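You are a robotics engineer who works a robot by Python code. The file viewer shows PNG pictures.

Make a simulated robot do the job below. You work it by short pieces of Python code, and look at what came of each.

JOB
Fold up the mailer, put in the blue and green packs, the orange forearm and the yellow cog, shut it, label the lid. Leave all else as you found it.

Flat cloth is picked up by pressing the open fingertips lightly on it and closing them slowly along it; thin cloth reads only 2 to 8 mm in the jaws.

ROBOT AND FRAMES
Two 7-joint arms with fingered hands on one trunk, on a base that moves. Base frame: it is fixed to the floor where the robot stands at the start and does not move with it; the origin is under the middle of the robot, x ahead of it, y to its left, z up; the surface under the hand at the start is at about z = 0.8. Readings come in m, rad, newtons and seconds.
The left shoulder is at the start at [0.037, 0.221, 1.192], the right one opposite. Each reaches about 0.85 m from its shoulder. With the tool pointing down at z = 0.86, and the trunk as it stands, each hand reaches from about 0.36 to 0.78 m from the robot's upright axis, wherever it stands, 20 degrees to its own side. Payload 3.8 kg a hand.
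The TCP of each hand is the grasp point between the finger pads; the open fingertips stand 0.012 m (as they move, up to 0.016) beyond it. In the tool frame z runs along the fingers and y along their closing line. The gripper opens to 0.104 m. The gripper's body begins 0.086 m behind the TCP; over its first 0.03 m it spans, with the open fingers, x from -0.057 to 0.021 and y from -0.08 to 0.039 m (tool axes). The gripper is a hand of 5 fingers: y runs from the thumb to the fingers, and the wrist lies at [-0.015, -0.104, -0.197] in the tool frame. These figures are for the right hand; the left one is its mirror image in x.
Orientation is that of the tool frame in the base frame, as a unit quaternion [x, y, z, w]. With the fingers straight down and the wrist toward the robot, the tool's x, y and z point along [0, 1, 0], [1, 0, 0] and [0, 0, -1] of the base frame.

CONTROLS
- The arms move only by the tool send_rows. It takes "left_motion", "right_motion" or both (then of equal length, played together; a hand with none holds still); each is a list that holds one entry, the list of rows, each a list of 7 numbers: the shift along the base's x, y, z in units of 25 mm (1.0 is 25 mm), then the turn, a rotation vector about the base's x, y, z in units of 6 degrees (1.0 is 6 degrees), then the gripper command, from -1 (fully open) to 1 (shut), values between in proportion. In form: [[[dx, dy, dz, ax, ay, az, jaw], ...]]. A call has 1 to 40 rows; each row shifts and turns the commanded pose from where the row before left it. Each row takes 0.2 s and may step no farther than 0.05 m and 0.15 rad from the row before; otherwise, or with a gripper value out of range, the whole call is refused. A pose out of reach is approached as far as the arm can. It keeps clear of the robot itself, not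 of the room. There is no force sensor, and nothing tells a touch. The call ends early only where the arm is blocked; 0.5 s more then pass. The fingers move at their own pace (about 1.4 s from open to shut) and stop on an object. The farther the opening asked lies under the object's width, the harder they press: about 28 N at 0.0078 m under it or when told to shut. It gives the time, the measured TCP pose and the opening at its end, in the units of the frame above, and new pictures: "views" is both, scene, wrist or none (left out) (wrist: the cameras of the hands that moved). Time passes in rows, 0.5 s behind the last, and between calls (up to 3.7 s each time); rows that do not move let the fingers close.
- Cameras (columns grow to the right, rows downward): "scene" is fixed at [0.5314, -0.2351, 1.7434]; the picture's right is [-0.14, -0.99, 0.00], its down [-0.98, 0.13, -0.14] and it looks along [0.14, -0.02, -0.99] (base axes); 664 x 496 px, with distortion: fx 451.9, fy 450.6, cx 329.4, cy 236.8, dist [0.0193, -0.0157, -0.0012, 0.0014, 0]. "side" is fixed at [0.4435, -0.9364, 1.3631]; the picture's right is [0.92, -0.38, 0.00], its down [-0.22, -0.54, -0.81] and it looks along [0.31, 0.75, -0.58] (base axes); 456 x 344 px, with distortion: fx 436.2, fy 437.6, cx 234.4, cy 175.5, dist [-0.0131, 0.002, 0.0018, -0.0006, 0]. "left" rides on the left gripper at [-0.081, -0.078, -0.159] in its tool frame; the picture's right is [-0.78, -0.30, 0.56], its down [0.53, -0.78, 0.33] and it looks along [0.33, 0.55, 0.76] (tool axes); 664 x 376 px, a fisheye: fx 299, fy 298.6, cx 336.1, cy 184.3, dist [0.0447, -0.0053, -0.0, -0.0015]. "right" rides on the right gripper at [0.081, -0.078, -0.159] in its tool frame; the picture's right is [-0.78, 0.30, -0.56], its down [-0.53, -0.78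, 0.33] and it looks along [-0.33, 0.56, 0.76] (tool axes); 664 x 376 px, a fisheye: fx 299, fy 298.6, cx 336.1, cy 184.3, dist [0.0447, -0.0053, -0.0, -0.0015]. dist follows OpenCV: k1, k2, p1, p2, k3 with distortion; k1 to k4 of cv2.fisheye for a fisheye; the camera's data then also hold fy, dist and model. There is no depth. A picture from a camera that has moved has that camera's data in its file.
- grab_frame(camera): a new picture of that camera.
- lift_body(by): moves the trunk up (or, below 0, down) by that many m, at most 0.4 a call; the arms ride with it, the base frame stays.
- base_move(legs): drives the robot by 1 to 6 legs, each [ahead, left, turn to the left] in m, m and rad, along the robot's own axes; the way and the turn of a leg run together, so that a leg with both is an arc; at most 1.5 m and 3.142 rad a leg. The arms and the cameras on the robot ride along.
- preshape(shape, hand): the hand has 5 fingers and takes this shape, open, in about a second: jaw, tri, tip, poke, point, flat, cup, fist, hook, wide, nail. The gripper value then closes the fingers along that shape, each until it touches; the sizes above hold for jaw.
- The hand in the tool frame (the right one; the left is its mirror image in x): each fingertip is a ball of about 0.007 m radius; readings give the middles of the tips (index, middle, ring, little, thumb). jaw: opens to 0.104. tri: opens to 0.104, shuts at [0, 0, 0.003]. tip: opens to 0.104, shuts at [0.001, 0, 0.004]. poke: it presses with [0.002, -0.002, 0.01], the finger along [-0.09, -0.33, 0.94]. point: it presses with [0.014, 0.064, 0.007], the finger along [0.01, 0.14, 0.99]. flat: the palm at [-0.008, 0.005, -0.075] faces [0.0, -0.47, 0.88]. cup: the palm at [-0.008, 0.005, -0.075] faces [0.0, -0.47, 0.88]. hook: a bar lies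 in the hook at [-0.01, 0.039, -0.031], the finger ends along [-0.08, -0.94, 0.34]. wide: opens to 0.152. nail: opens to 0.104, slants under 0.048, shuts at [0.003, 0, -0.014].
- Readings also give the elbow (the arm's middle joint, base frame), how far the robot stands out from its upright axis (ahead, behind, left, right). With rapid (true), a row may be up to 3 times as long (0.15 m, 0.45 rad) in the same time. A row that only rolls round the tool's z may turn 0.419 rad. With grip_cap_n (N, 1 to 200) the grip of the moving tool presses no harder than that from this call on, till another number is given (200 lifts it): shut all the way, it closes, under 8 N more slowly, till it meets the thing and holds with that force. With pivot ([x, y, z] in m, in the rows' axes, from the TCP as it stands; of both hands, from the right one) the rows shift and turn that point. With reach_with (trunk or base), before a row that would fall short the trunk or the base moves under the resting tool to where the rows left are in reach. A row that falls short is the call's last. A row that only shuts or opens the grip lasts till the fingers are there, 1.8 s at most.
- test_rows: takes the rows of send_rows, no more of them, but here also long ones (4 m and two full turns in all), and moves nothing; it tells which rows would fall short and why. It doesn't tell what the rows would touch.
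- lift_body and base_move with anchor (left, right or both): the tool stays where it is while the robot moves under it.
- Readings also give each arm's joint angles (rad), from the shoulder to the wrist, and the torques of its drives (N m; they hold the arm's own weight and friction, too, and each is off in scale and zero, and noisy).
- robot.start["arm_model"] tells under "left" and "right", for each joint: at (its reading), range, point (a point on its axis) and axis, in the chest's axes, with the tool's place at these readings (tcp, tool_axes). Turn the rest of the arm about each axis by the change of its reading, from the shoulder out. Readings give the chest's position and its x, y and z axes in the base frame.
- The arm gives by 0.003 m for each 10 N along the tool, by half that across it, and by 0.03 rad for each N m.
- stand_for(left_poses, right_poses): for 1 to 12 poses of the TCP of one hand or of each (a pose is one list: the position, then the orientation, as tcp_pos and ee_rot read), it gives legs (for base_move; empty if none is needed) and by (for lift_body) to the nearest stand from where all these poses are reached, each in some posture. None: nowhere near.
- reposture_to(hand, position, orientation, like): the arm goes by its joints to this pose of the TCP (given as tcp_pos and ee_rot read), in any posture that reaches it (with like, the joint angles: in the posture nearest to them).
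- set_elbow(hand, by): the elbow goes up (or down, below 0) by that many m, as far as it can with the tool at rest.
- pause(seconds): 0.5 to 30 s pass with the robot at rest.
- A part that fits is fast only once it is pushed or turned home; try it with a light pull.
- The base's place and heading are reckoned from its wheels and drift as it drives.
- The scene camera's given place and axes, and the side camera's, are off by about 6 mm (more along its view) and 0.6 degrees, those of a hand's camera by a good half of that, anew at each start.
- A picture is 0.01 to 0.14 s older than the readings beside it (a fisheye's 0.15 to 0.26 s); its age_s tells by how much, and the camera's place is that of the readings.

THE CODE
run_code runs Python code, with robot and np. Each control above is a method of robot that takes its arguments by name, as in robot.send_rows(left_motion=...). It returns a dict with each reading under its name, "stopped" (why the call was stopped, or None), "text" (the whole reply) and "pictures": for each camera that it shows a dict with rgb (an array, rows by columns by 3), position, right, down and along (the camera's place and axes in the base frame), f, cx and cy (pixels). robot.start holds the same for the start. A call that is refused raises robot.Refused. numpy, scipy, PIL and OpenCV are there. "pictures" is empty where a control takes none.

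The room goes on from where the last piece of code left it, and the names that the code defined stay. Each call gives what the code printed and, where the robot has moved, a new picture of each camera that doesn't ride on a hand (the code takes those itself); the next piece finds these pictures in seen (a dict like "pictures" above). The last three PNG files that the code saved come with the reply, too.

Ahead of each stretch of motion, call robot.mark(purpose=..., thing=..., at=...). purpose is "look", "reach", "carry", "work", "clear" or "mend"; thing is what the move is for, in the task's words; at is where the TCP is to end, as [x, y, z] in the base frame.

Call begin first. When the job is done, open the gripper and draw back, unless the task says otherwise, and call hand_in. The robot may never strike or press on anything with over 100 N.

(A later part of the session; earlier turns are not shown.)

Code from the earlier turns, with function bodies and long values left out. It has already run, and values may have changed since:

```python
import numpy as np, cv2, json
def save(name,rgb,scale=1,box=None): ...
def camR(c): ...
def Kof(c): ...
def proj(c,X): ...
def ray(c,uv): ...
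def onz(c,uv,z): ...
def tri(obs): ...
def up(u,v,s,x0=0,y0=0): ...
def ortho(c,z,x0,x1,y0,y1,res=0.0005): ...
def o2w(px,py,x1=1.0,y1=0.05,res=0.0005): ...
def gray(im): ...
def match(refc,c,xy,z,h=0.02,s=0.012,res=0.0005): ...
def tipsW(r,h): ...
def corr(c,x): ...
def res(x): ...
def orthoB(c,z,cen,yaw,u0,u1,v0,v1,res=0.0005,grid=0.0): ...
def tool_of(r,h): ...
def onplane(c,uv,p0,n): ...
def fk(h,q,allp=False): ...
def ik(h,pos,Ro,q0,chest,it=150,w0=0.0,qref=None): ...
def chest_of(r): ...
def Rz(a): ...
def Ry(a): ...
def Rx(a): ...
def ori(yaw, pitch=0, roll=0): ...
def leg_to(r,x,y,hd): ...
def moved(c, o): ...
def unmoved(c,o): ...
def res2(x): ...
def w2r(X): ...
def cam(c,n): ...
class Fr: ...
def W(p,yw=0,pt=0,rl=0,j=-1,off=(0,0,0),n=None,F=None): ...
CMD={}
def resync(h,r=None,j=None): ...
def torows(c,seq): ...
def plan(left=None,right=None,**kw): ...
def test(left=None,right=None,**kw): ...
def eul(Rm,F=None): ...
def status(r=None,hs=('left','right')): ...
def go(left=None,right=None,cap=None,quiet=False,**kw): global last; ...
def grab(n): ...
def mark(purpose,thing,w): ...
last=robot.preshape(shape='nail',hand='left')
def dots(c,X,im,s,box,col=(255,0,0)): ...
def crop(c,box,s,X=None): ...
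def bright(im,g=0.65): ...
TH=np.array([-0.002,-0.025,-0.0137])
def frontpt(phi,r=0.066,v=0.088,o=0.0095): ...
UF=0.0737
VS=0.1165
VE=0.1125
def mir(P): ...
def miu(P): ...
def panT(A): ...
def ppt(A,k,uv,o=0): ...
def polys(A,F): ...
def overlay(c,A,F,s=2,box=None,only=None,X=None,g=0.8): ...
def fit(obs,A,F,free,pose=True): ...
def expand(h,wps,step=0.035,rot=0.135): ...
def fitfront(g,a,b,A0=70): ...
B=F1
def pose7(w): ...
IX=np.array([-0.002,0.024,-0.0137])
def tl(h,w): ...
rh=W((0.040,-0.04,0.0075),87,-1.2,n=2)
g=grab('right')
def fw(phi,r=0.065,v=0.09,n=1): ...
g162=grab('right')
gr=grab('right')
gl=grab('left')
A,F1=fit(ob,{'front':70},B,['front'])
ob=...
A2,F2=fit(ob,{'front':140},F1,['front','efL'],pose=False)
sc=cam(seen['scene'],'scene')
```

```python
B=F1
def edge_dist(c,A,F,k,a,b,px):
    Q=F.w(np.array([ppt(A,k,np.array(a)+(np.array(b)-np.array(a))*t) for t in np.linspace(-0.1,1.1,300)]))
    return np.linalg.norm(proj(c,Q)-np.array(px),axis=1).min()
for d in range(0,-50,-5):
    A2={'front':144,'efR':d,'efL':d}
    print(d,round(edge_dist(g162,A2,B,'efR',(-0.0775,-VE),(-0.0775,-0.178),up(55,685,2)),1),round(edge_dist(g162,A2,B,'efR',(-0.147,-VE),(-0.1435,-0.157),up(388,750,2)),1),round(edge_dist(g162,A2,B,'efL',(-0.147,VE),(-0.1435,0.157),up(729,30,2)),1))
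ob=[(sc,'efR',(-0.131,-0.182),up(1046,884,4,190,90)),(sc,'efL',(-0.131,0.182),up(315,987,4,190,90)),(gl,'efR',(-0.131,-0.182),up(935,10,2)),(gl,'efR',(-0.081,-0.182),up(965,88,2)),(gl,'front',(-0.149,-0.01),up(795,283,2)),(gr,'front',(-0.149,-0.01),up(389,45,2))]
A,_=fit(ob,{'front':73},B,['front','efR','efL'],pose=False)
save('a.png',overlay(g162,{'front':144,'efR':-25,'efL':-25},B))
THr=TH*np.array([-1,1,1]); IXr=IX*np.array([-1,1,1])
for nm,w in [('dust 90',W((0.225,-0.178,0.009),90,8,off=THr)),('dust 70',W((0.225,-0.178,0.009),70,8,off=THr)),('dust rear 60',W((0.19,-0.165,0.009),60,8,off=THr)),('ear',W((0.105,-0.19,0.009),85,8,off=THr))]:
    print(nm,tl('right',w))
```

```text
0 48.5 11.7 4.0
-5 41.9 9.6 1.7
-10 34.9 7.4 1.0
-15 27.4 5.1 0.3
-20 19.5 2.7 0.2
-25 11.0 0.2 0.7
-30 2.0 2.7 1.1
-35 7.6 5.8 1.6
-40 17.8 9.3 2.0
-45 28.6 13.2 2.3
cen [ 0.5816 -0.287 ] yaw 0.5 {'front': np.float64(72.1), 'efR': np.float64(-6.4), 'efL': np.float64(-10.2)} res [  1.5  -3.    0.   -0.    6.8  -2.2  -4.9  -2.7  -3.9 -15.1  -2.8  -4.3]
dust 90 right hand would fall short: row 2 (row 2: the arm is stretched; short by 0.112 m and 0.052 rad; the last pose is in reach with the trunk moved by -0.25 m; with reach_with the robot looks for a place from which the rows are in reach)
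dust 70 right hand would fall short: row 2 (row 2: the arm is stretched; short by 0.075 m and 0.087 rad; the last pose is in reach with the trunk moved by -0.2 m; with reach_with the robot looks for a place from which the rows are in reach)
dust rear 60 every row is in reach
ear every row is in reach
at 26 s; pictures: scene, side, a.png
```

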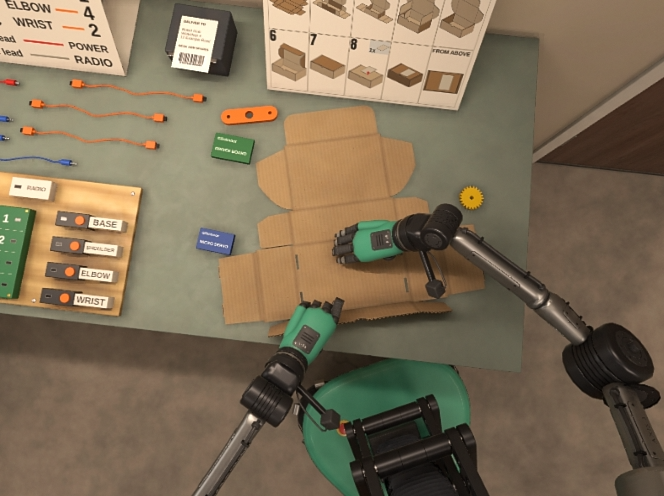

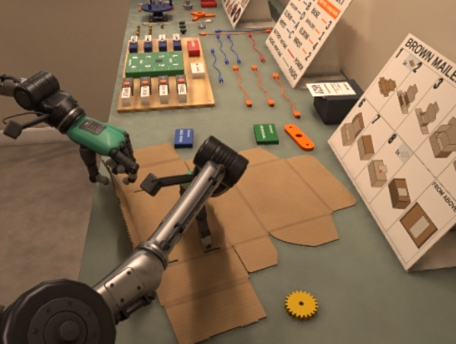

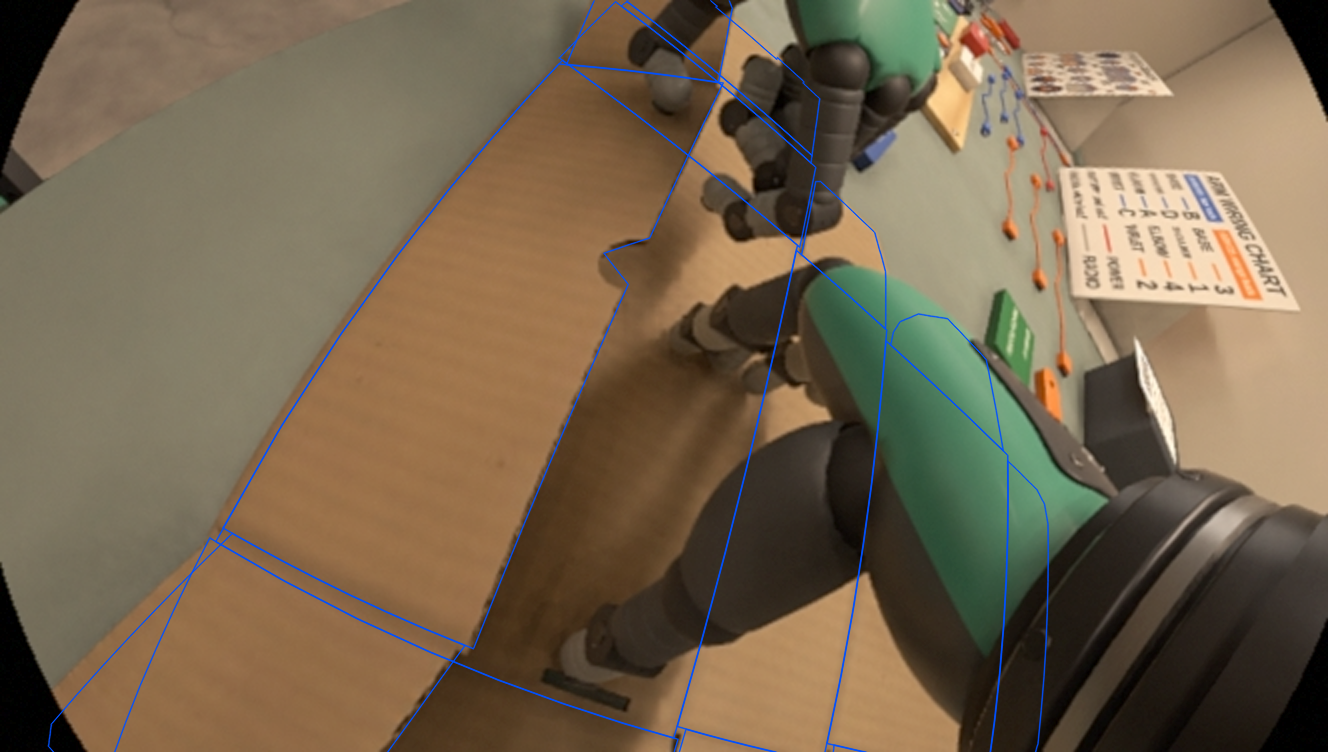

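```python
A={'front':72,'efL':-10,'efR':-10}
def two(th,ix,w,j,z=0.0,pt=0,n=None,rl=0):
    th=np.array(th);ix=np.array(ix); d=ix-th; m=(th+ix)/2
    return W((m[0],m[1],w),np.degrees(np.arctan2(d[1],d[0])),pt,rl,j=j,off=(0,0,z),n=n)
w1=W((-0.108,0.086,0.094),-48,10,j=0.3,off=TH,n=2)
w2=two((-0.086,0.160),(-0.111,0.079),0.092,-0.4,n=7)
mark('reach','mailer front left ear',two((-0.086,0.160),(-0.111,0.079),0.055,-0.4))
go(left=[w1,w2])
print(last['left_fingertips'])
gl=grab('left'); gr=grab('right'); save('a.png',overlay(gl,A,B)); save('b.png',overlay(gr,A,B))
```

```text
t 28.9 10 rows
left nail tcp [-0.0987  0.1186  0.0931] ypr [-107.4    0.3    0.2] err mm [-0.2 -0.9  1.1] deg [-0.4 -0.1 -0.3] w 0.0714
   idx [-0.1116  0.0778  0.0889] mid [-0.0887  0.1203  0.1405] thumb [-0.0855  0.1602  0.0894] | tool idx [-0.0001, 0.0428, 0.0044] th [0.0002, -0.0436, 0.0035]
   q [0.99, 0.778, -0.96, 1.623, 1.747, -1.538, -1.344] tau [13.51, 3.83, 6.46, 1.39, 0.53, -0.06, 0.12] elbow [-0.35  0.35  0.26]
[[-0.0001, 0.0428, 0.0044], [0.0092, -0.0043, -0.0474], [0.0245, -0.0072, -0.0552], [0.0363, -0.0084, -0.062], [0.0002, -0.0436, 0.0035]]
at 29 s; pictures: scene, side, a.png, b.png
```

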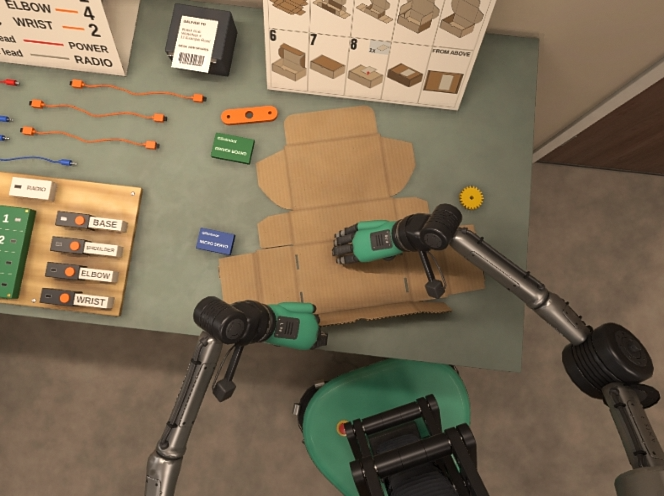

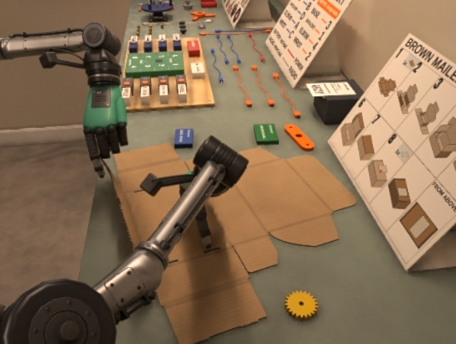

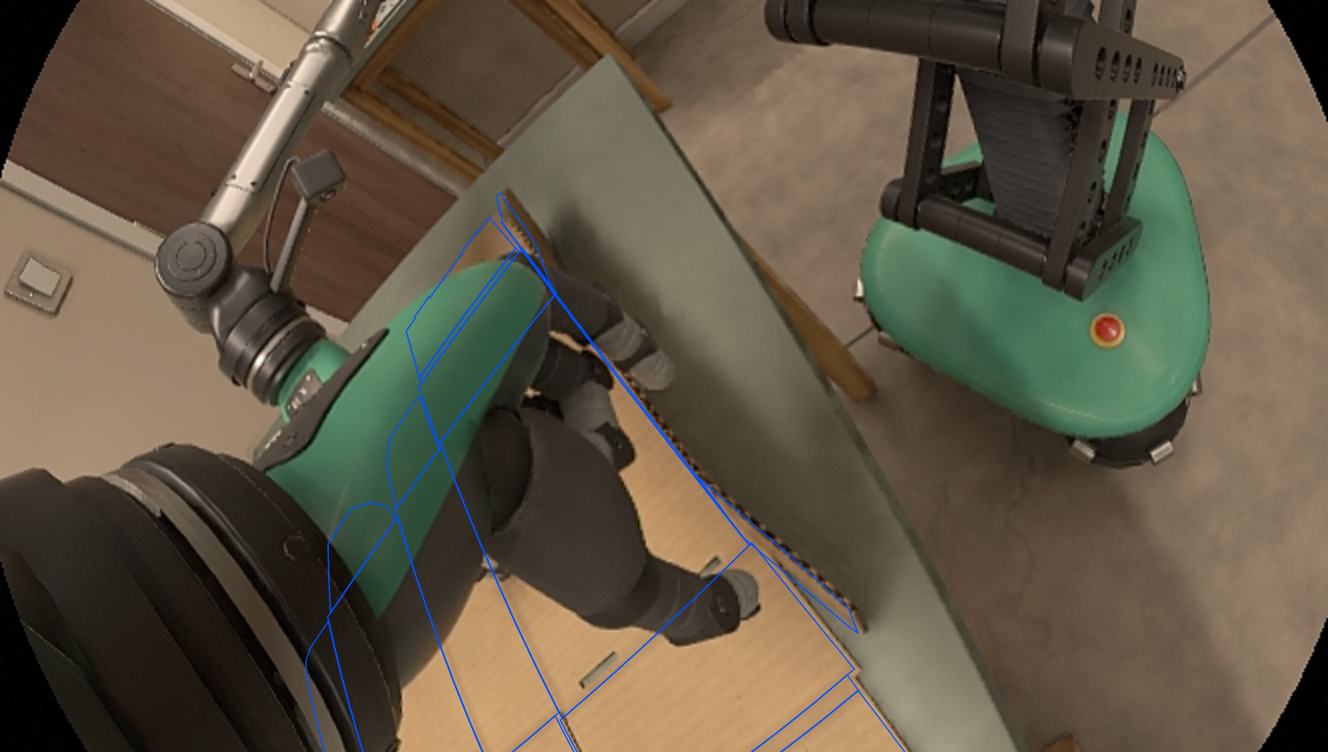

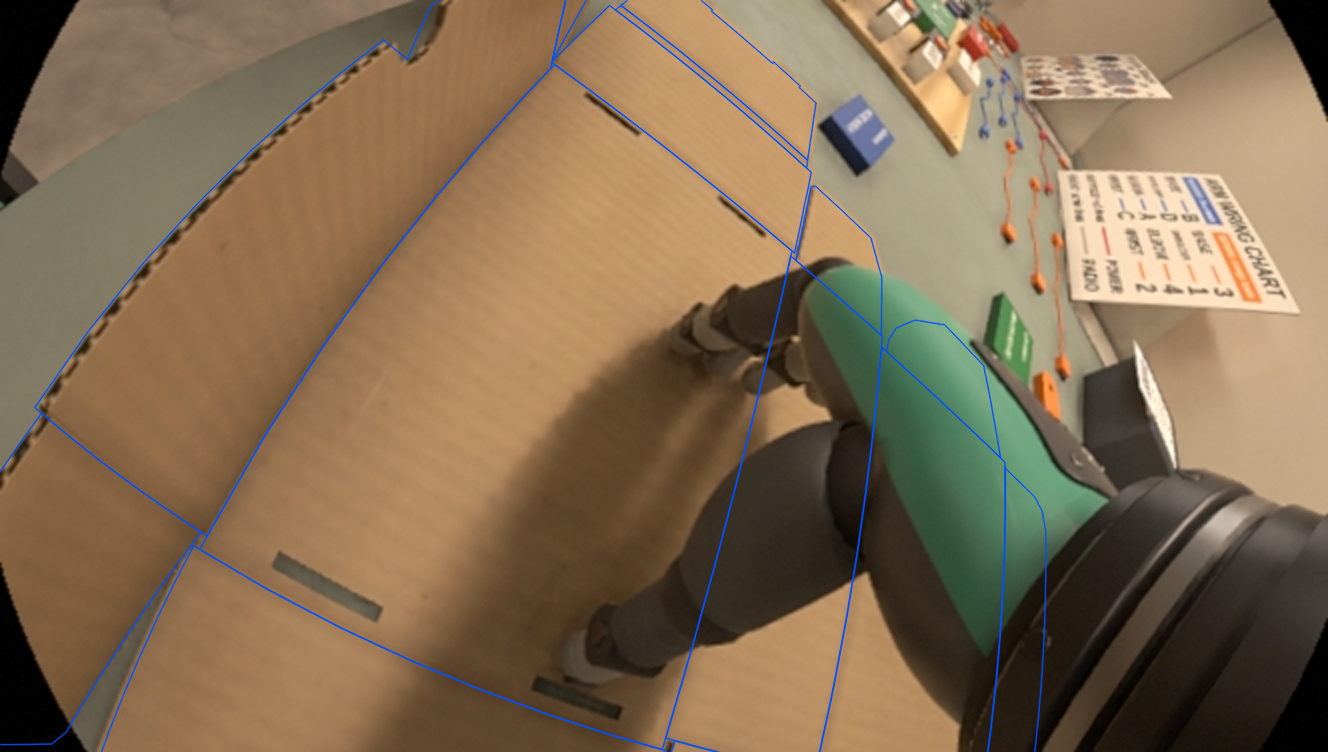

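```python
Dn=0.0864
def prop(b,s=0.047,ui=-0.0815,n=None,w=0.053):
    b_=np.radians(b); th=np.array([-0.0737+0.001,0.1125])+s*np.array([-np.sin(b_),np.cos(b_)])+0.0095*np.array([np.cos(b_),np.sin(b_)])
    vi=th[1]-np.sqrt(Dn**2-(ui-th[0])**2)
    return two(th,(ui,vi),w,-0.4,z=0.004,n=n)
mark('work','mailer front left ear',prop(38))
go(left=[two((-0.086,0.160),(-0.111,0.078),0.053,-0.4,z=0.004,n=2),prop(12,n=2),prop(26,n=2),prop(38,n=2)])
gl=grab('left'); gr=grab('right'); A={'front':90,'efL':-38,'efR':-10}; save('a.png',overlay(gl,A,B)); save('b.png',overlay(gr,A,B))
```

```text
t 31.0 8 rows
left nail tcp [-0.0874  0.1116  0.0584] ypr [-82.   -0.1   0.1] err mm [ 0.5 -1.   1.4] deg [ 0.1 -0.1 -0.4] w 0.076
   idx [-0.0827  0.0697  0.0535] mid [-0.0789  0.1171  0.1058] thumb [-0.0924  0.1558  0.0553] | tool idx [-0.0012, 0.0422, 0.0048] th [0.0011, -0.0444, 0.0032]
   q [0.855, 0.848, -0.932, 1.728, 1.593, -1.232, -0.977] tau [12.36, 3.98, 6.64, 1.9, 0.58, 0.69, 0.17] elbow [-0.38  0.36  0.25]
at 31 s; pictures: scene, side, a.png, b.png
```

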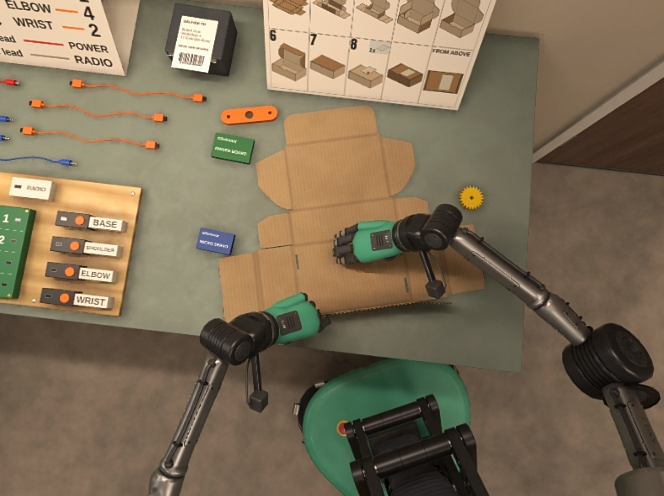

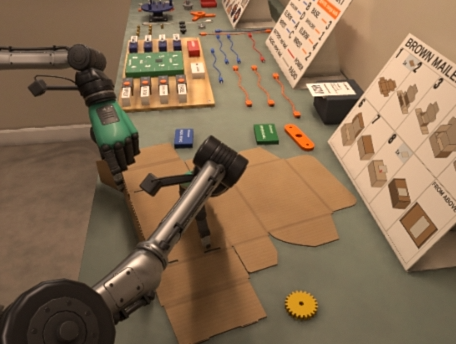

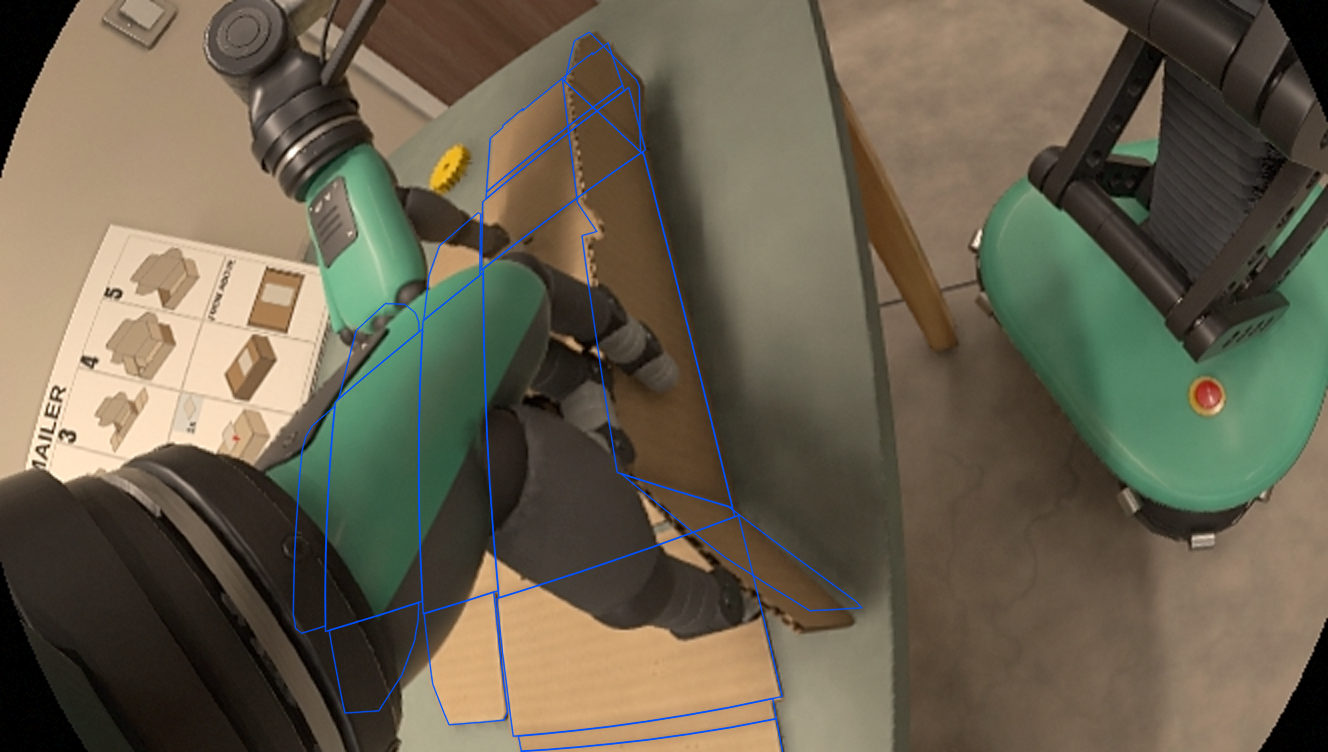

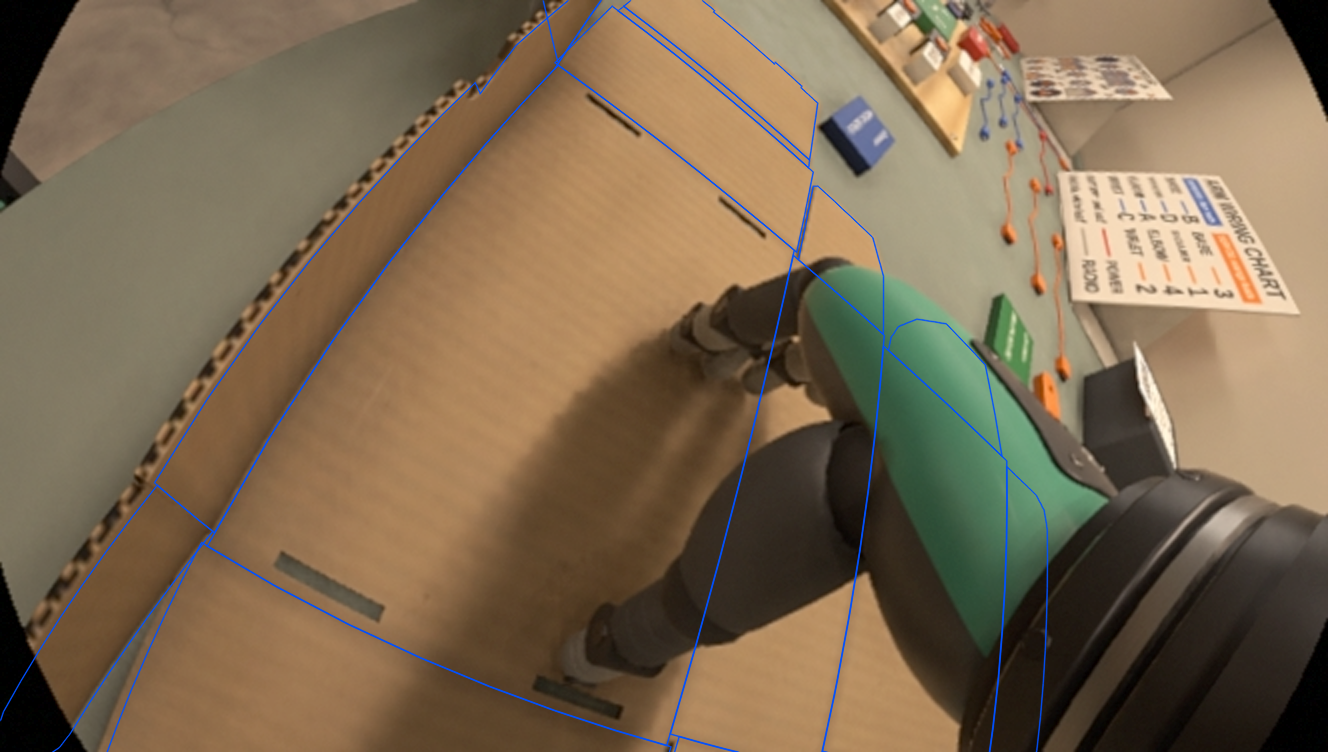

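```python
ob=[(gl,'efL',(-0.131,0.182),up(800,630,2)),(gl,'efL',(-0.081,0.182),up(856,622,2)),(gl,'front',(-0.149,VE),up(624,474,2)),(gr,'front',(-0.149,-VE),up(143,474,2)),(gr,'front',(-0.149,-0.01),up(464,84,2))]
A,_=fit(ob,A,B,['front','efL'],pose=False)
go(left=[prop(50,n=2)])
gl=grab('left'); gr=grab('right'); A2={'front':88,'efL':-46,'efR':-10}; save('a.png',overlay(gl,A2,B)); save('b.png',overlay(gr,A2,B))
```

```text
cen [ 0.5816 -0.287 ] yaw 0.5 {'front': np.float64(88.5), 'efL': np.float64(-32.4)} res [ 0.6 -1.2 -2.5  0.1 -1.2 -2.1  0.1  0.4  1.8 -3.2]
t 31.9 2 rows
left nail tcp [-0.0921  0.1083  0.0575] ypr [-76.1   0.3   0.3] err mm [-0.   0.2  0.5] deg [-0.2 -0.4 -0.3] w 0.0706
   idx [-0.0841  0.0765  0.0549] mid [-0.0847  0.1145  0.1124] thumb [-0.0996  0.1467  0.0549] | tool idx [0.0001, 0.0327, 0.0028] th [0.0019, -0.0391, 0.0024]
   q [0.819, 0.887, -0.925, 1.799, 1.545, -1.157, -0.853] tau [12.75, 4.53, 6.67, 2.62, 0.49, 0.73, 0.26] elbow [-0.39  0.37  0.25]
at 32 s; pictures: scene, side, a.png, b.png
```

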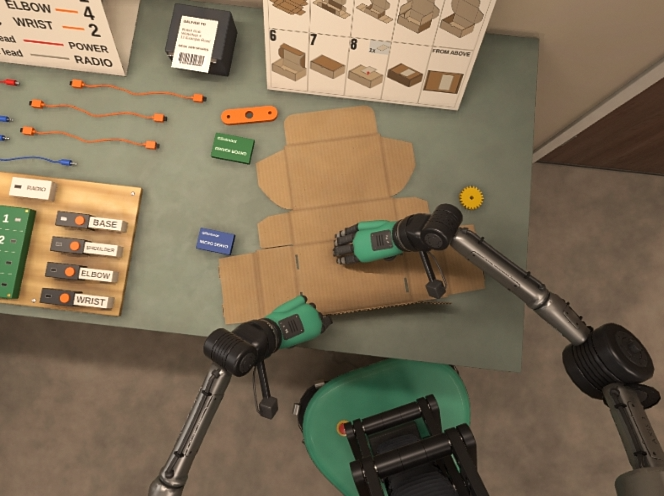

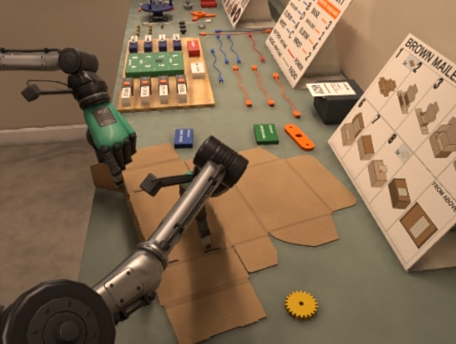

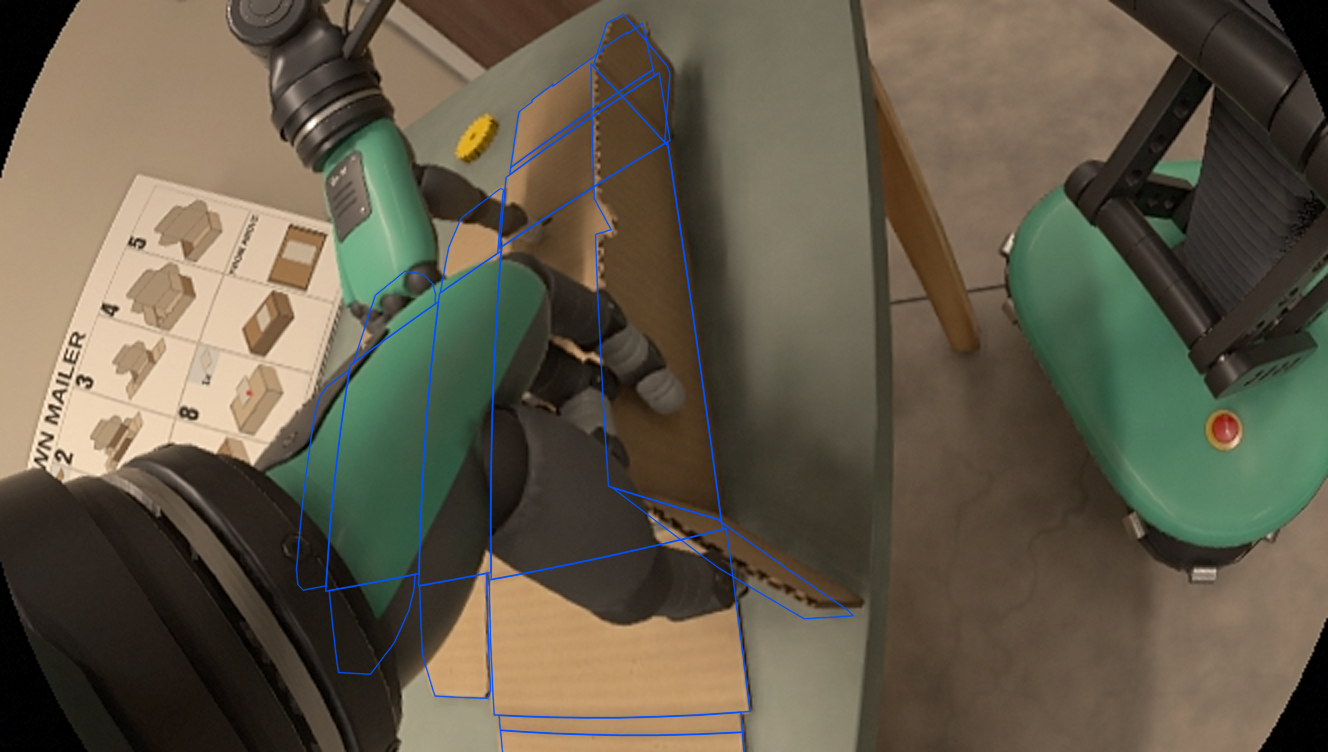

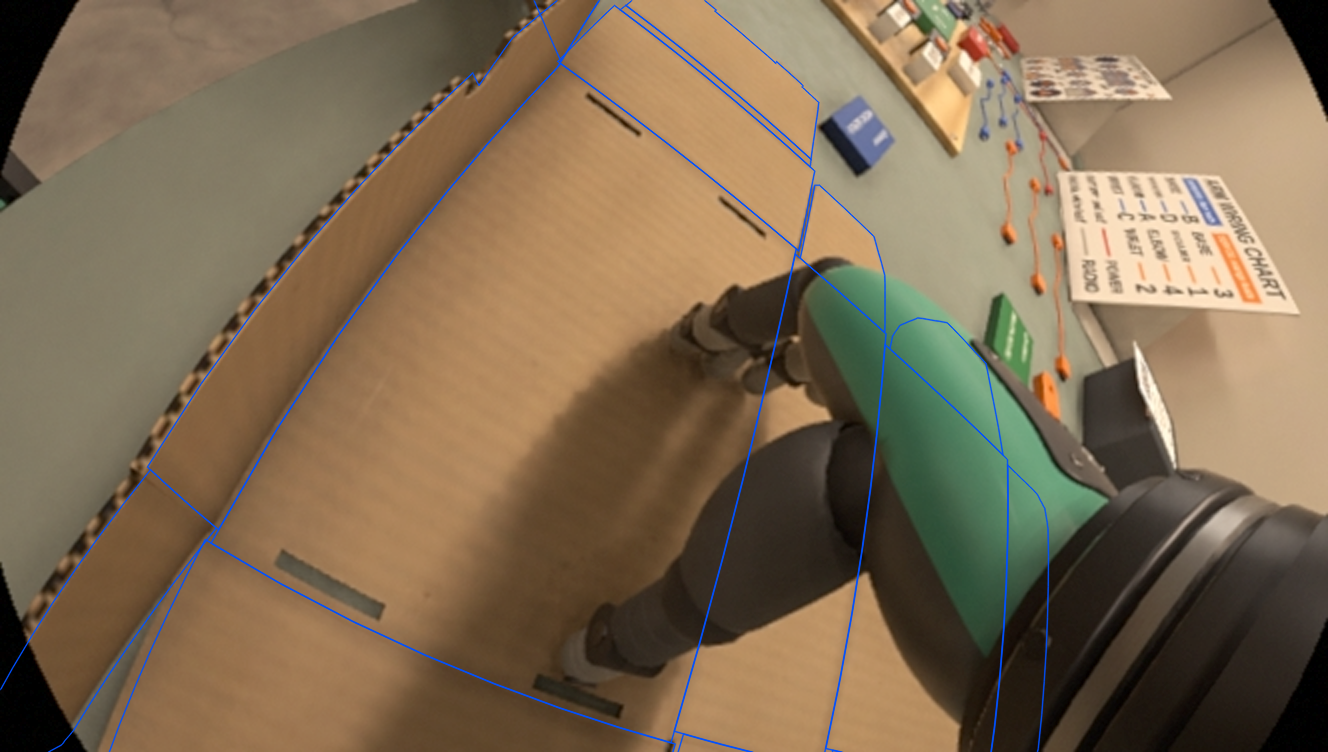

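```python
def prop(b,s=0.047,ui=-0.0825,n=None,w=0.053):
    tp=np.array(last['left_fingertips']); ti,tt=tp[0],tp[4]; Dn=ti[1]-tt[1]
    b_=np.radians(b); th=np.array([-0.0737+0.001,0.1125])+s*np.array([-np.sin(b_),np.cos(b_)])+0.0095*np.array([np.cos(b_),np.sin(b_)])
    vi=th[1]-np.sqrt(Dn**2-(ui-th[0])**2); d=np.array([ui,vi])-th
    return W((th[0],th[1],w),np.degrees(np.arctan2(d[1],d[0])),0,j=-0.4,off=tt,n=n)
mark('work','mailer front left ear',prop(110))
go(left=[prop(65,n=1),prop(80,n=1),prop(95,n=1),prop(110,n=2)])
gl=grab('left'); gr=grab('right'); A2={'front':88,'efL':-110,'efR':-10}; save('a.png',overlay(gl,A2,B)); save('b.png',overlay(gr,A2,B))
```

```text
t 33.6 6 rows
left nail tcp [-0.1018  0.0708  0.0557] ypr [-58.5   0.1   0.2] err mm [-0.6 -0.3  0.3] deg [ 0.1 -0.2 -0. ] w 0.07
   idx [-0.0817  0.0383  0.0542] mid [-0.0963  0.0788  0.1052] thumb [-0.1236  0.1084  0.0528] | tool idx [0.0001, 0.0382, 0.0015] th [0.0011, -0.0435, 0.0029]
   q [0.784, 0.911, -0.979, 1.99, 1.25, -1.005, -0.335] tau [11.96, 3.58, 6.62, 2.29, 0.1, 0.7, 0.23] elbow [-0.41  0.37  0.25]
at 34 s; pictures: scene, side, a.png, b.png
```

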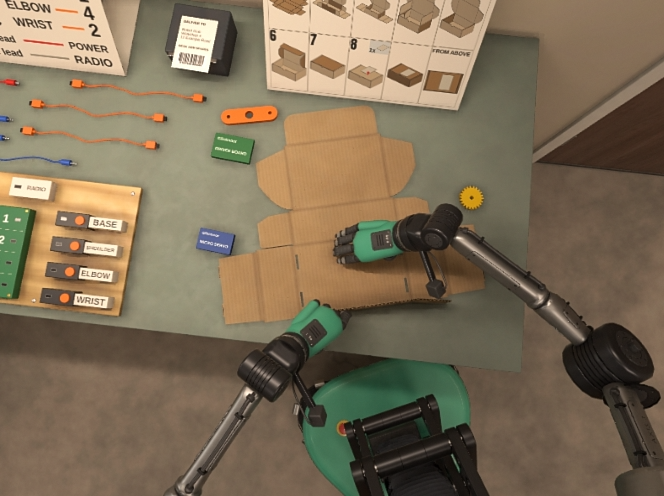

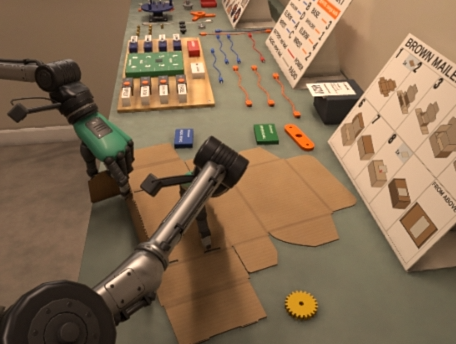

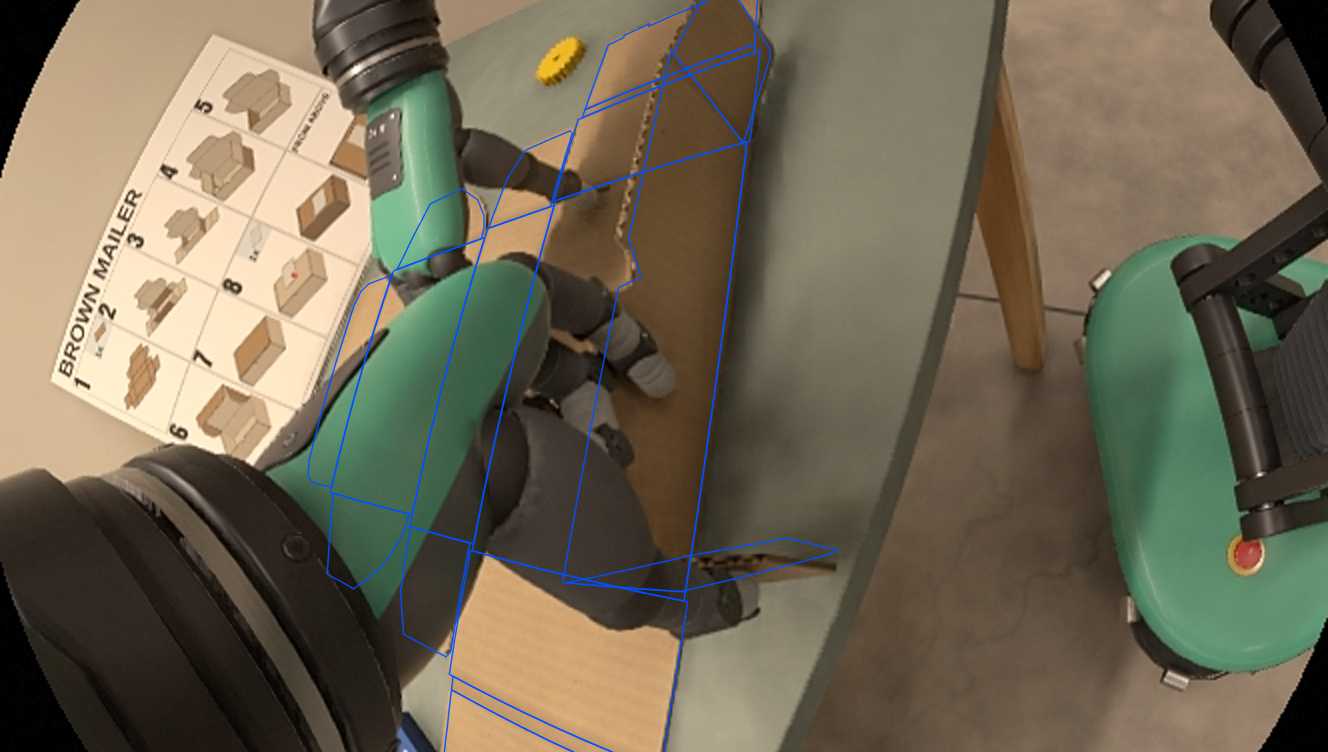

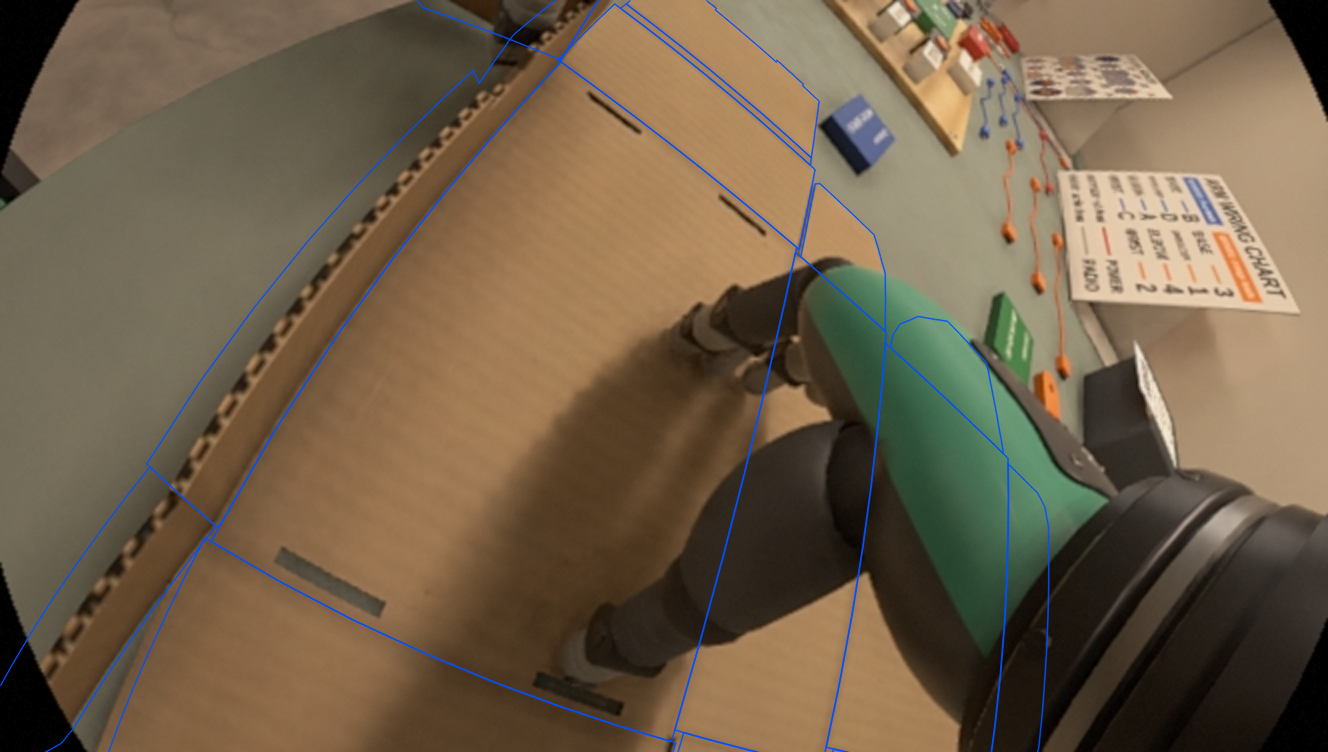

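```python
wl=W((-0.05,0.10,0.115),-80,0,j=-1)
mark('clear','mailer front left ear',wl)
go(left=[prop(104,ui=-0.093,n=1),prop(85,ui=-0.097,n=1),prop(65,ui=-0.097,n=1),prop(45,ui=-0.097,n=1),prop(42,ui=-0.097,n=2,w=0.10),wl])
gl=grab('left'); gr=grab('right'); A={'front':85,'efL':-55,'efR':-10}; save('a.png',overlay(gl,A,B)); save('b.png',overlay(gr,A,B))
```

```text
t 36.1 10 rows
left nail tcp [-0.0513  0.0987  0.1158] ypr [-80.1   0.1  -0.1] err mm [-1.3 -1.3  0.8] deg [-0.1  0.1 -0.1] w 0.0969
   idx [-0.0407  0.0415  0.1141] mid [-0.043   0.1042  0.1631] thumb [-0.061   0.1566  0.1151] | tool idx [0.0005, 0.0582, 0.0018] th [0.0004, -0.0587, 0.0006]
   q [1.016, 0.763, -0.939, 1.649, 1.62, -1.318, -0.885] tau [13.55, 3.96, 7.06, 1.56, 0.31, 0.37, 0.12] elbow [-0.35  0.35  0.27]
at 36 s; pictures: scene, side, a.png, b.png
```

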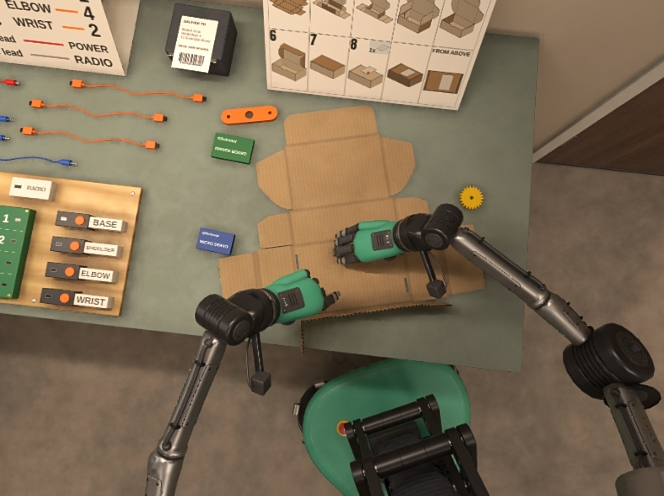

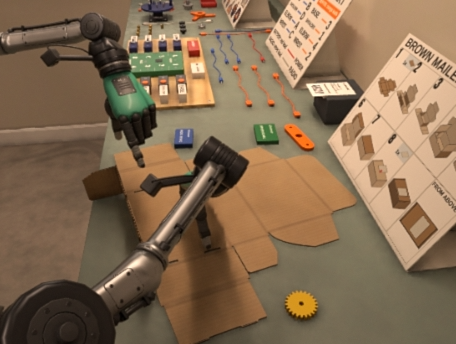

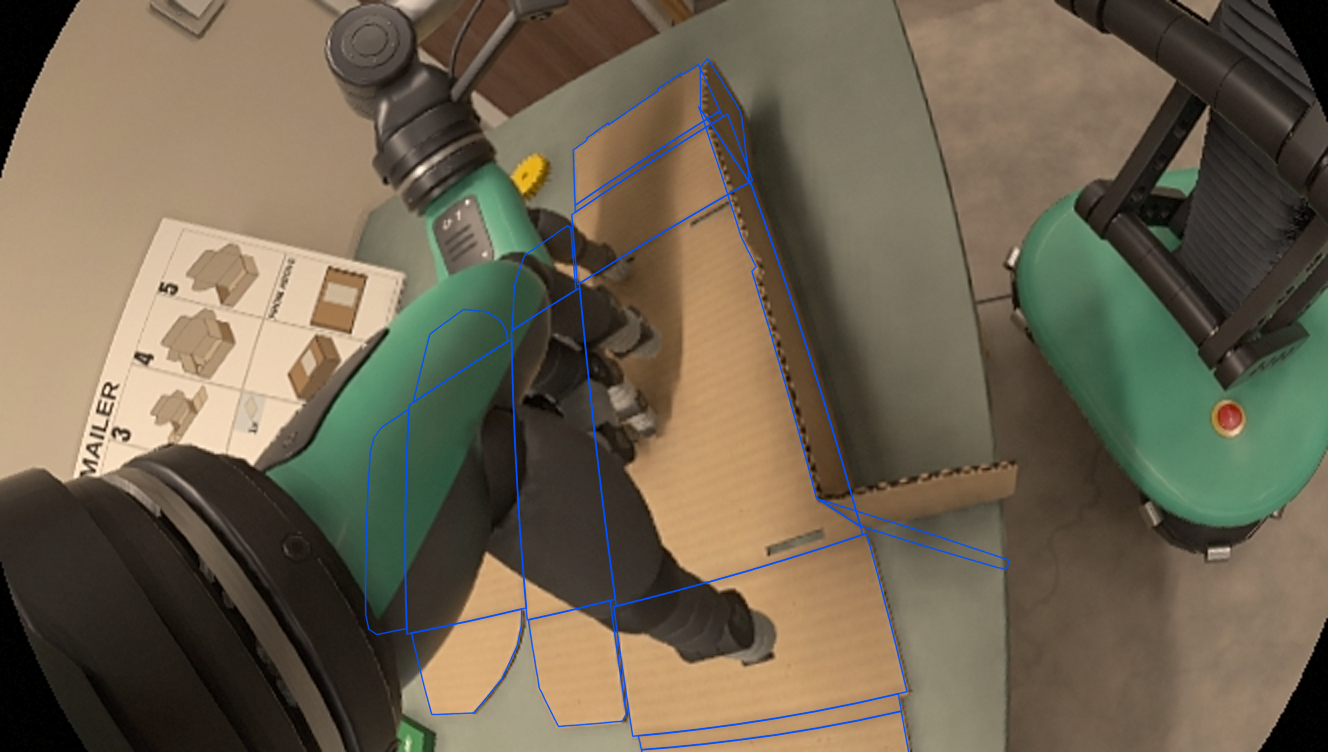

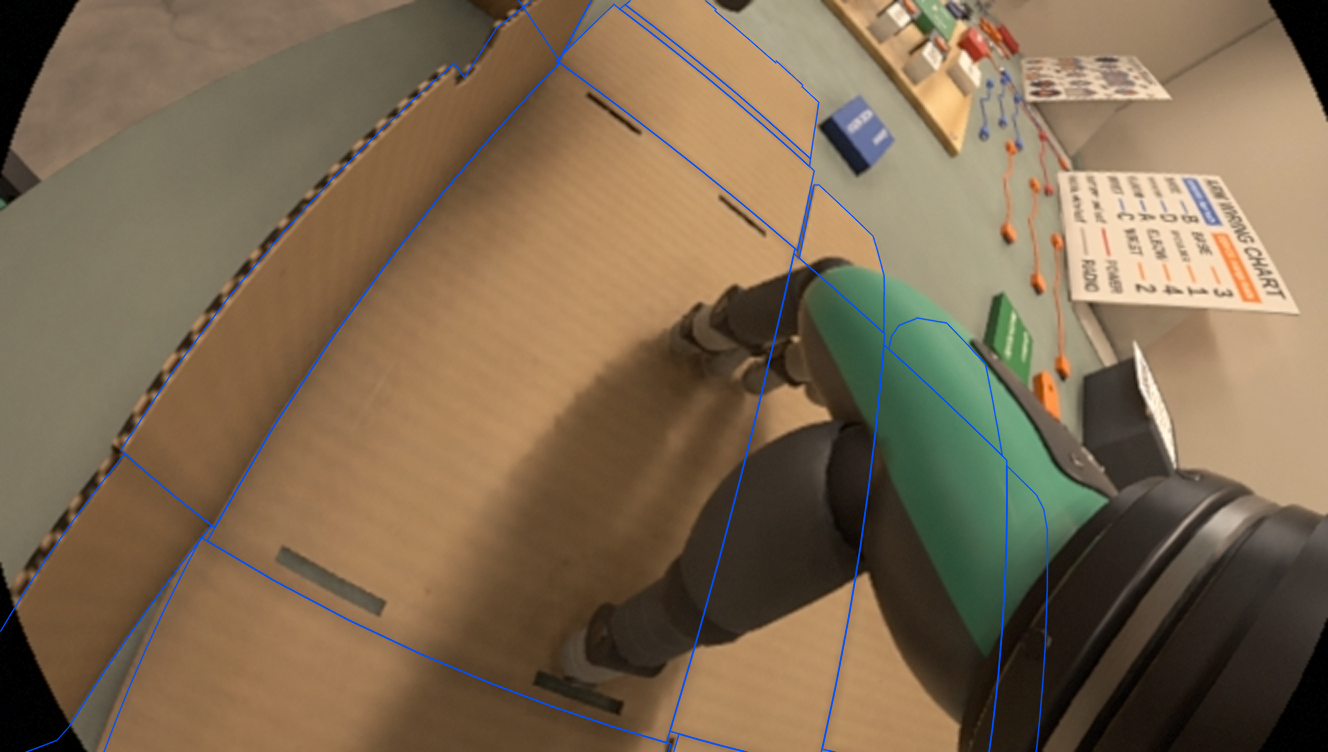

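```python
A={'front':85,'efL':-83,'efR':-10}
def jawix(j,h='right'): return np.array([0.006*(1 if h=='right' else -1),0.007+0.0515*(1-j)/2,0.004])
def earFR(d,n=1,s=0.047,w=0.048):
    a=np.radians(d); p=np.array([-0.078,-0.1125])+s*np.array([np.sin(a),-np.cos(a)])+0.0095*np.array([-np.cos(a),-np.sin(a)])
    return W((p[0],p[1],w),25,-6,j=-0.4,off=jawix(-0.4),n=n)
lh=W((-0.025,0.10,0.005),-88,-0.3,n=2)
lw=[W((-0.027,0.10,0.05),-87,0,n=2),W((-0.025,0.10,0.018),-88,-0.3,n=2),lh]
rw=[dict(CMD['right'],n=5),W((0.035,-0.06,0.04),85,0,j=-0.9,n=2),W((-0.01,-0.18,0.055),55,-3,j=-0.5,off=jawix(-0.5)),W((-0.06,-0.21,0.05),35,-6,j=-0.4,off=jawix(-0.4)),W((-0.112,-0.205,0.048),25,-6,j=-0.4,off=jawix(-0.4),n=2),W((-0.118,-0.165,0.048),25,-6,j=-0.4,off=jawix(-0.4),n=2)]
arc=[earFR(d) for d in (-5,20,45,70,95,118,138)]
test(left=lw,right=rw+arc)
```

```text
26 rows: every row is in reach
left fingertips at the last pose, as now bent (base frame): [[0.558, -0.246, 0.802], [0.565, -0.184, 0.851], [0.581, -0.18, 0.859], [0.592, -0.179, 0.866], [0.553, -0.129, 0.804]]
right fingertips at the last pose, as now bent (base frame): [[0.557, -0.366, 0.845], [0.565, -0.381, 0.844], [0.572, -0.396, 0.848], [0.579, -0.41, 0.867], [0.453, -0.422, 0.859]]
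at 38 s; pictures: scene, side
```

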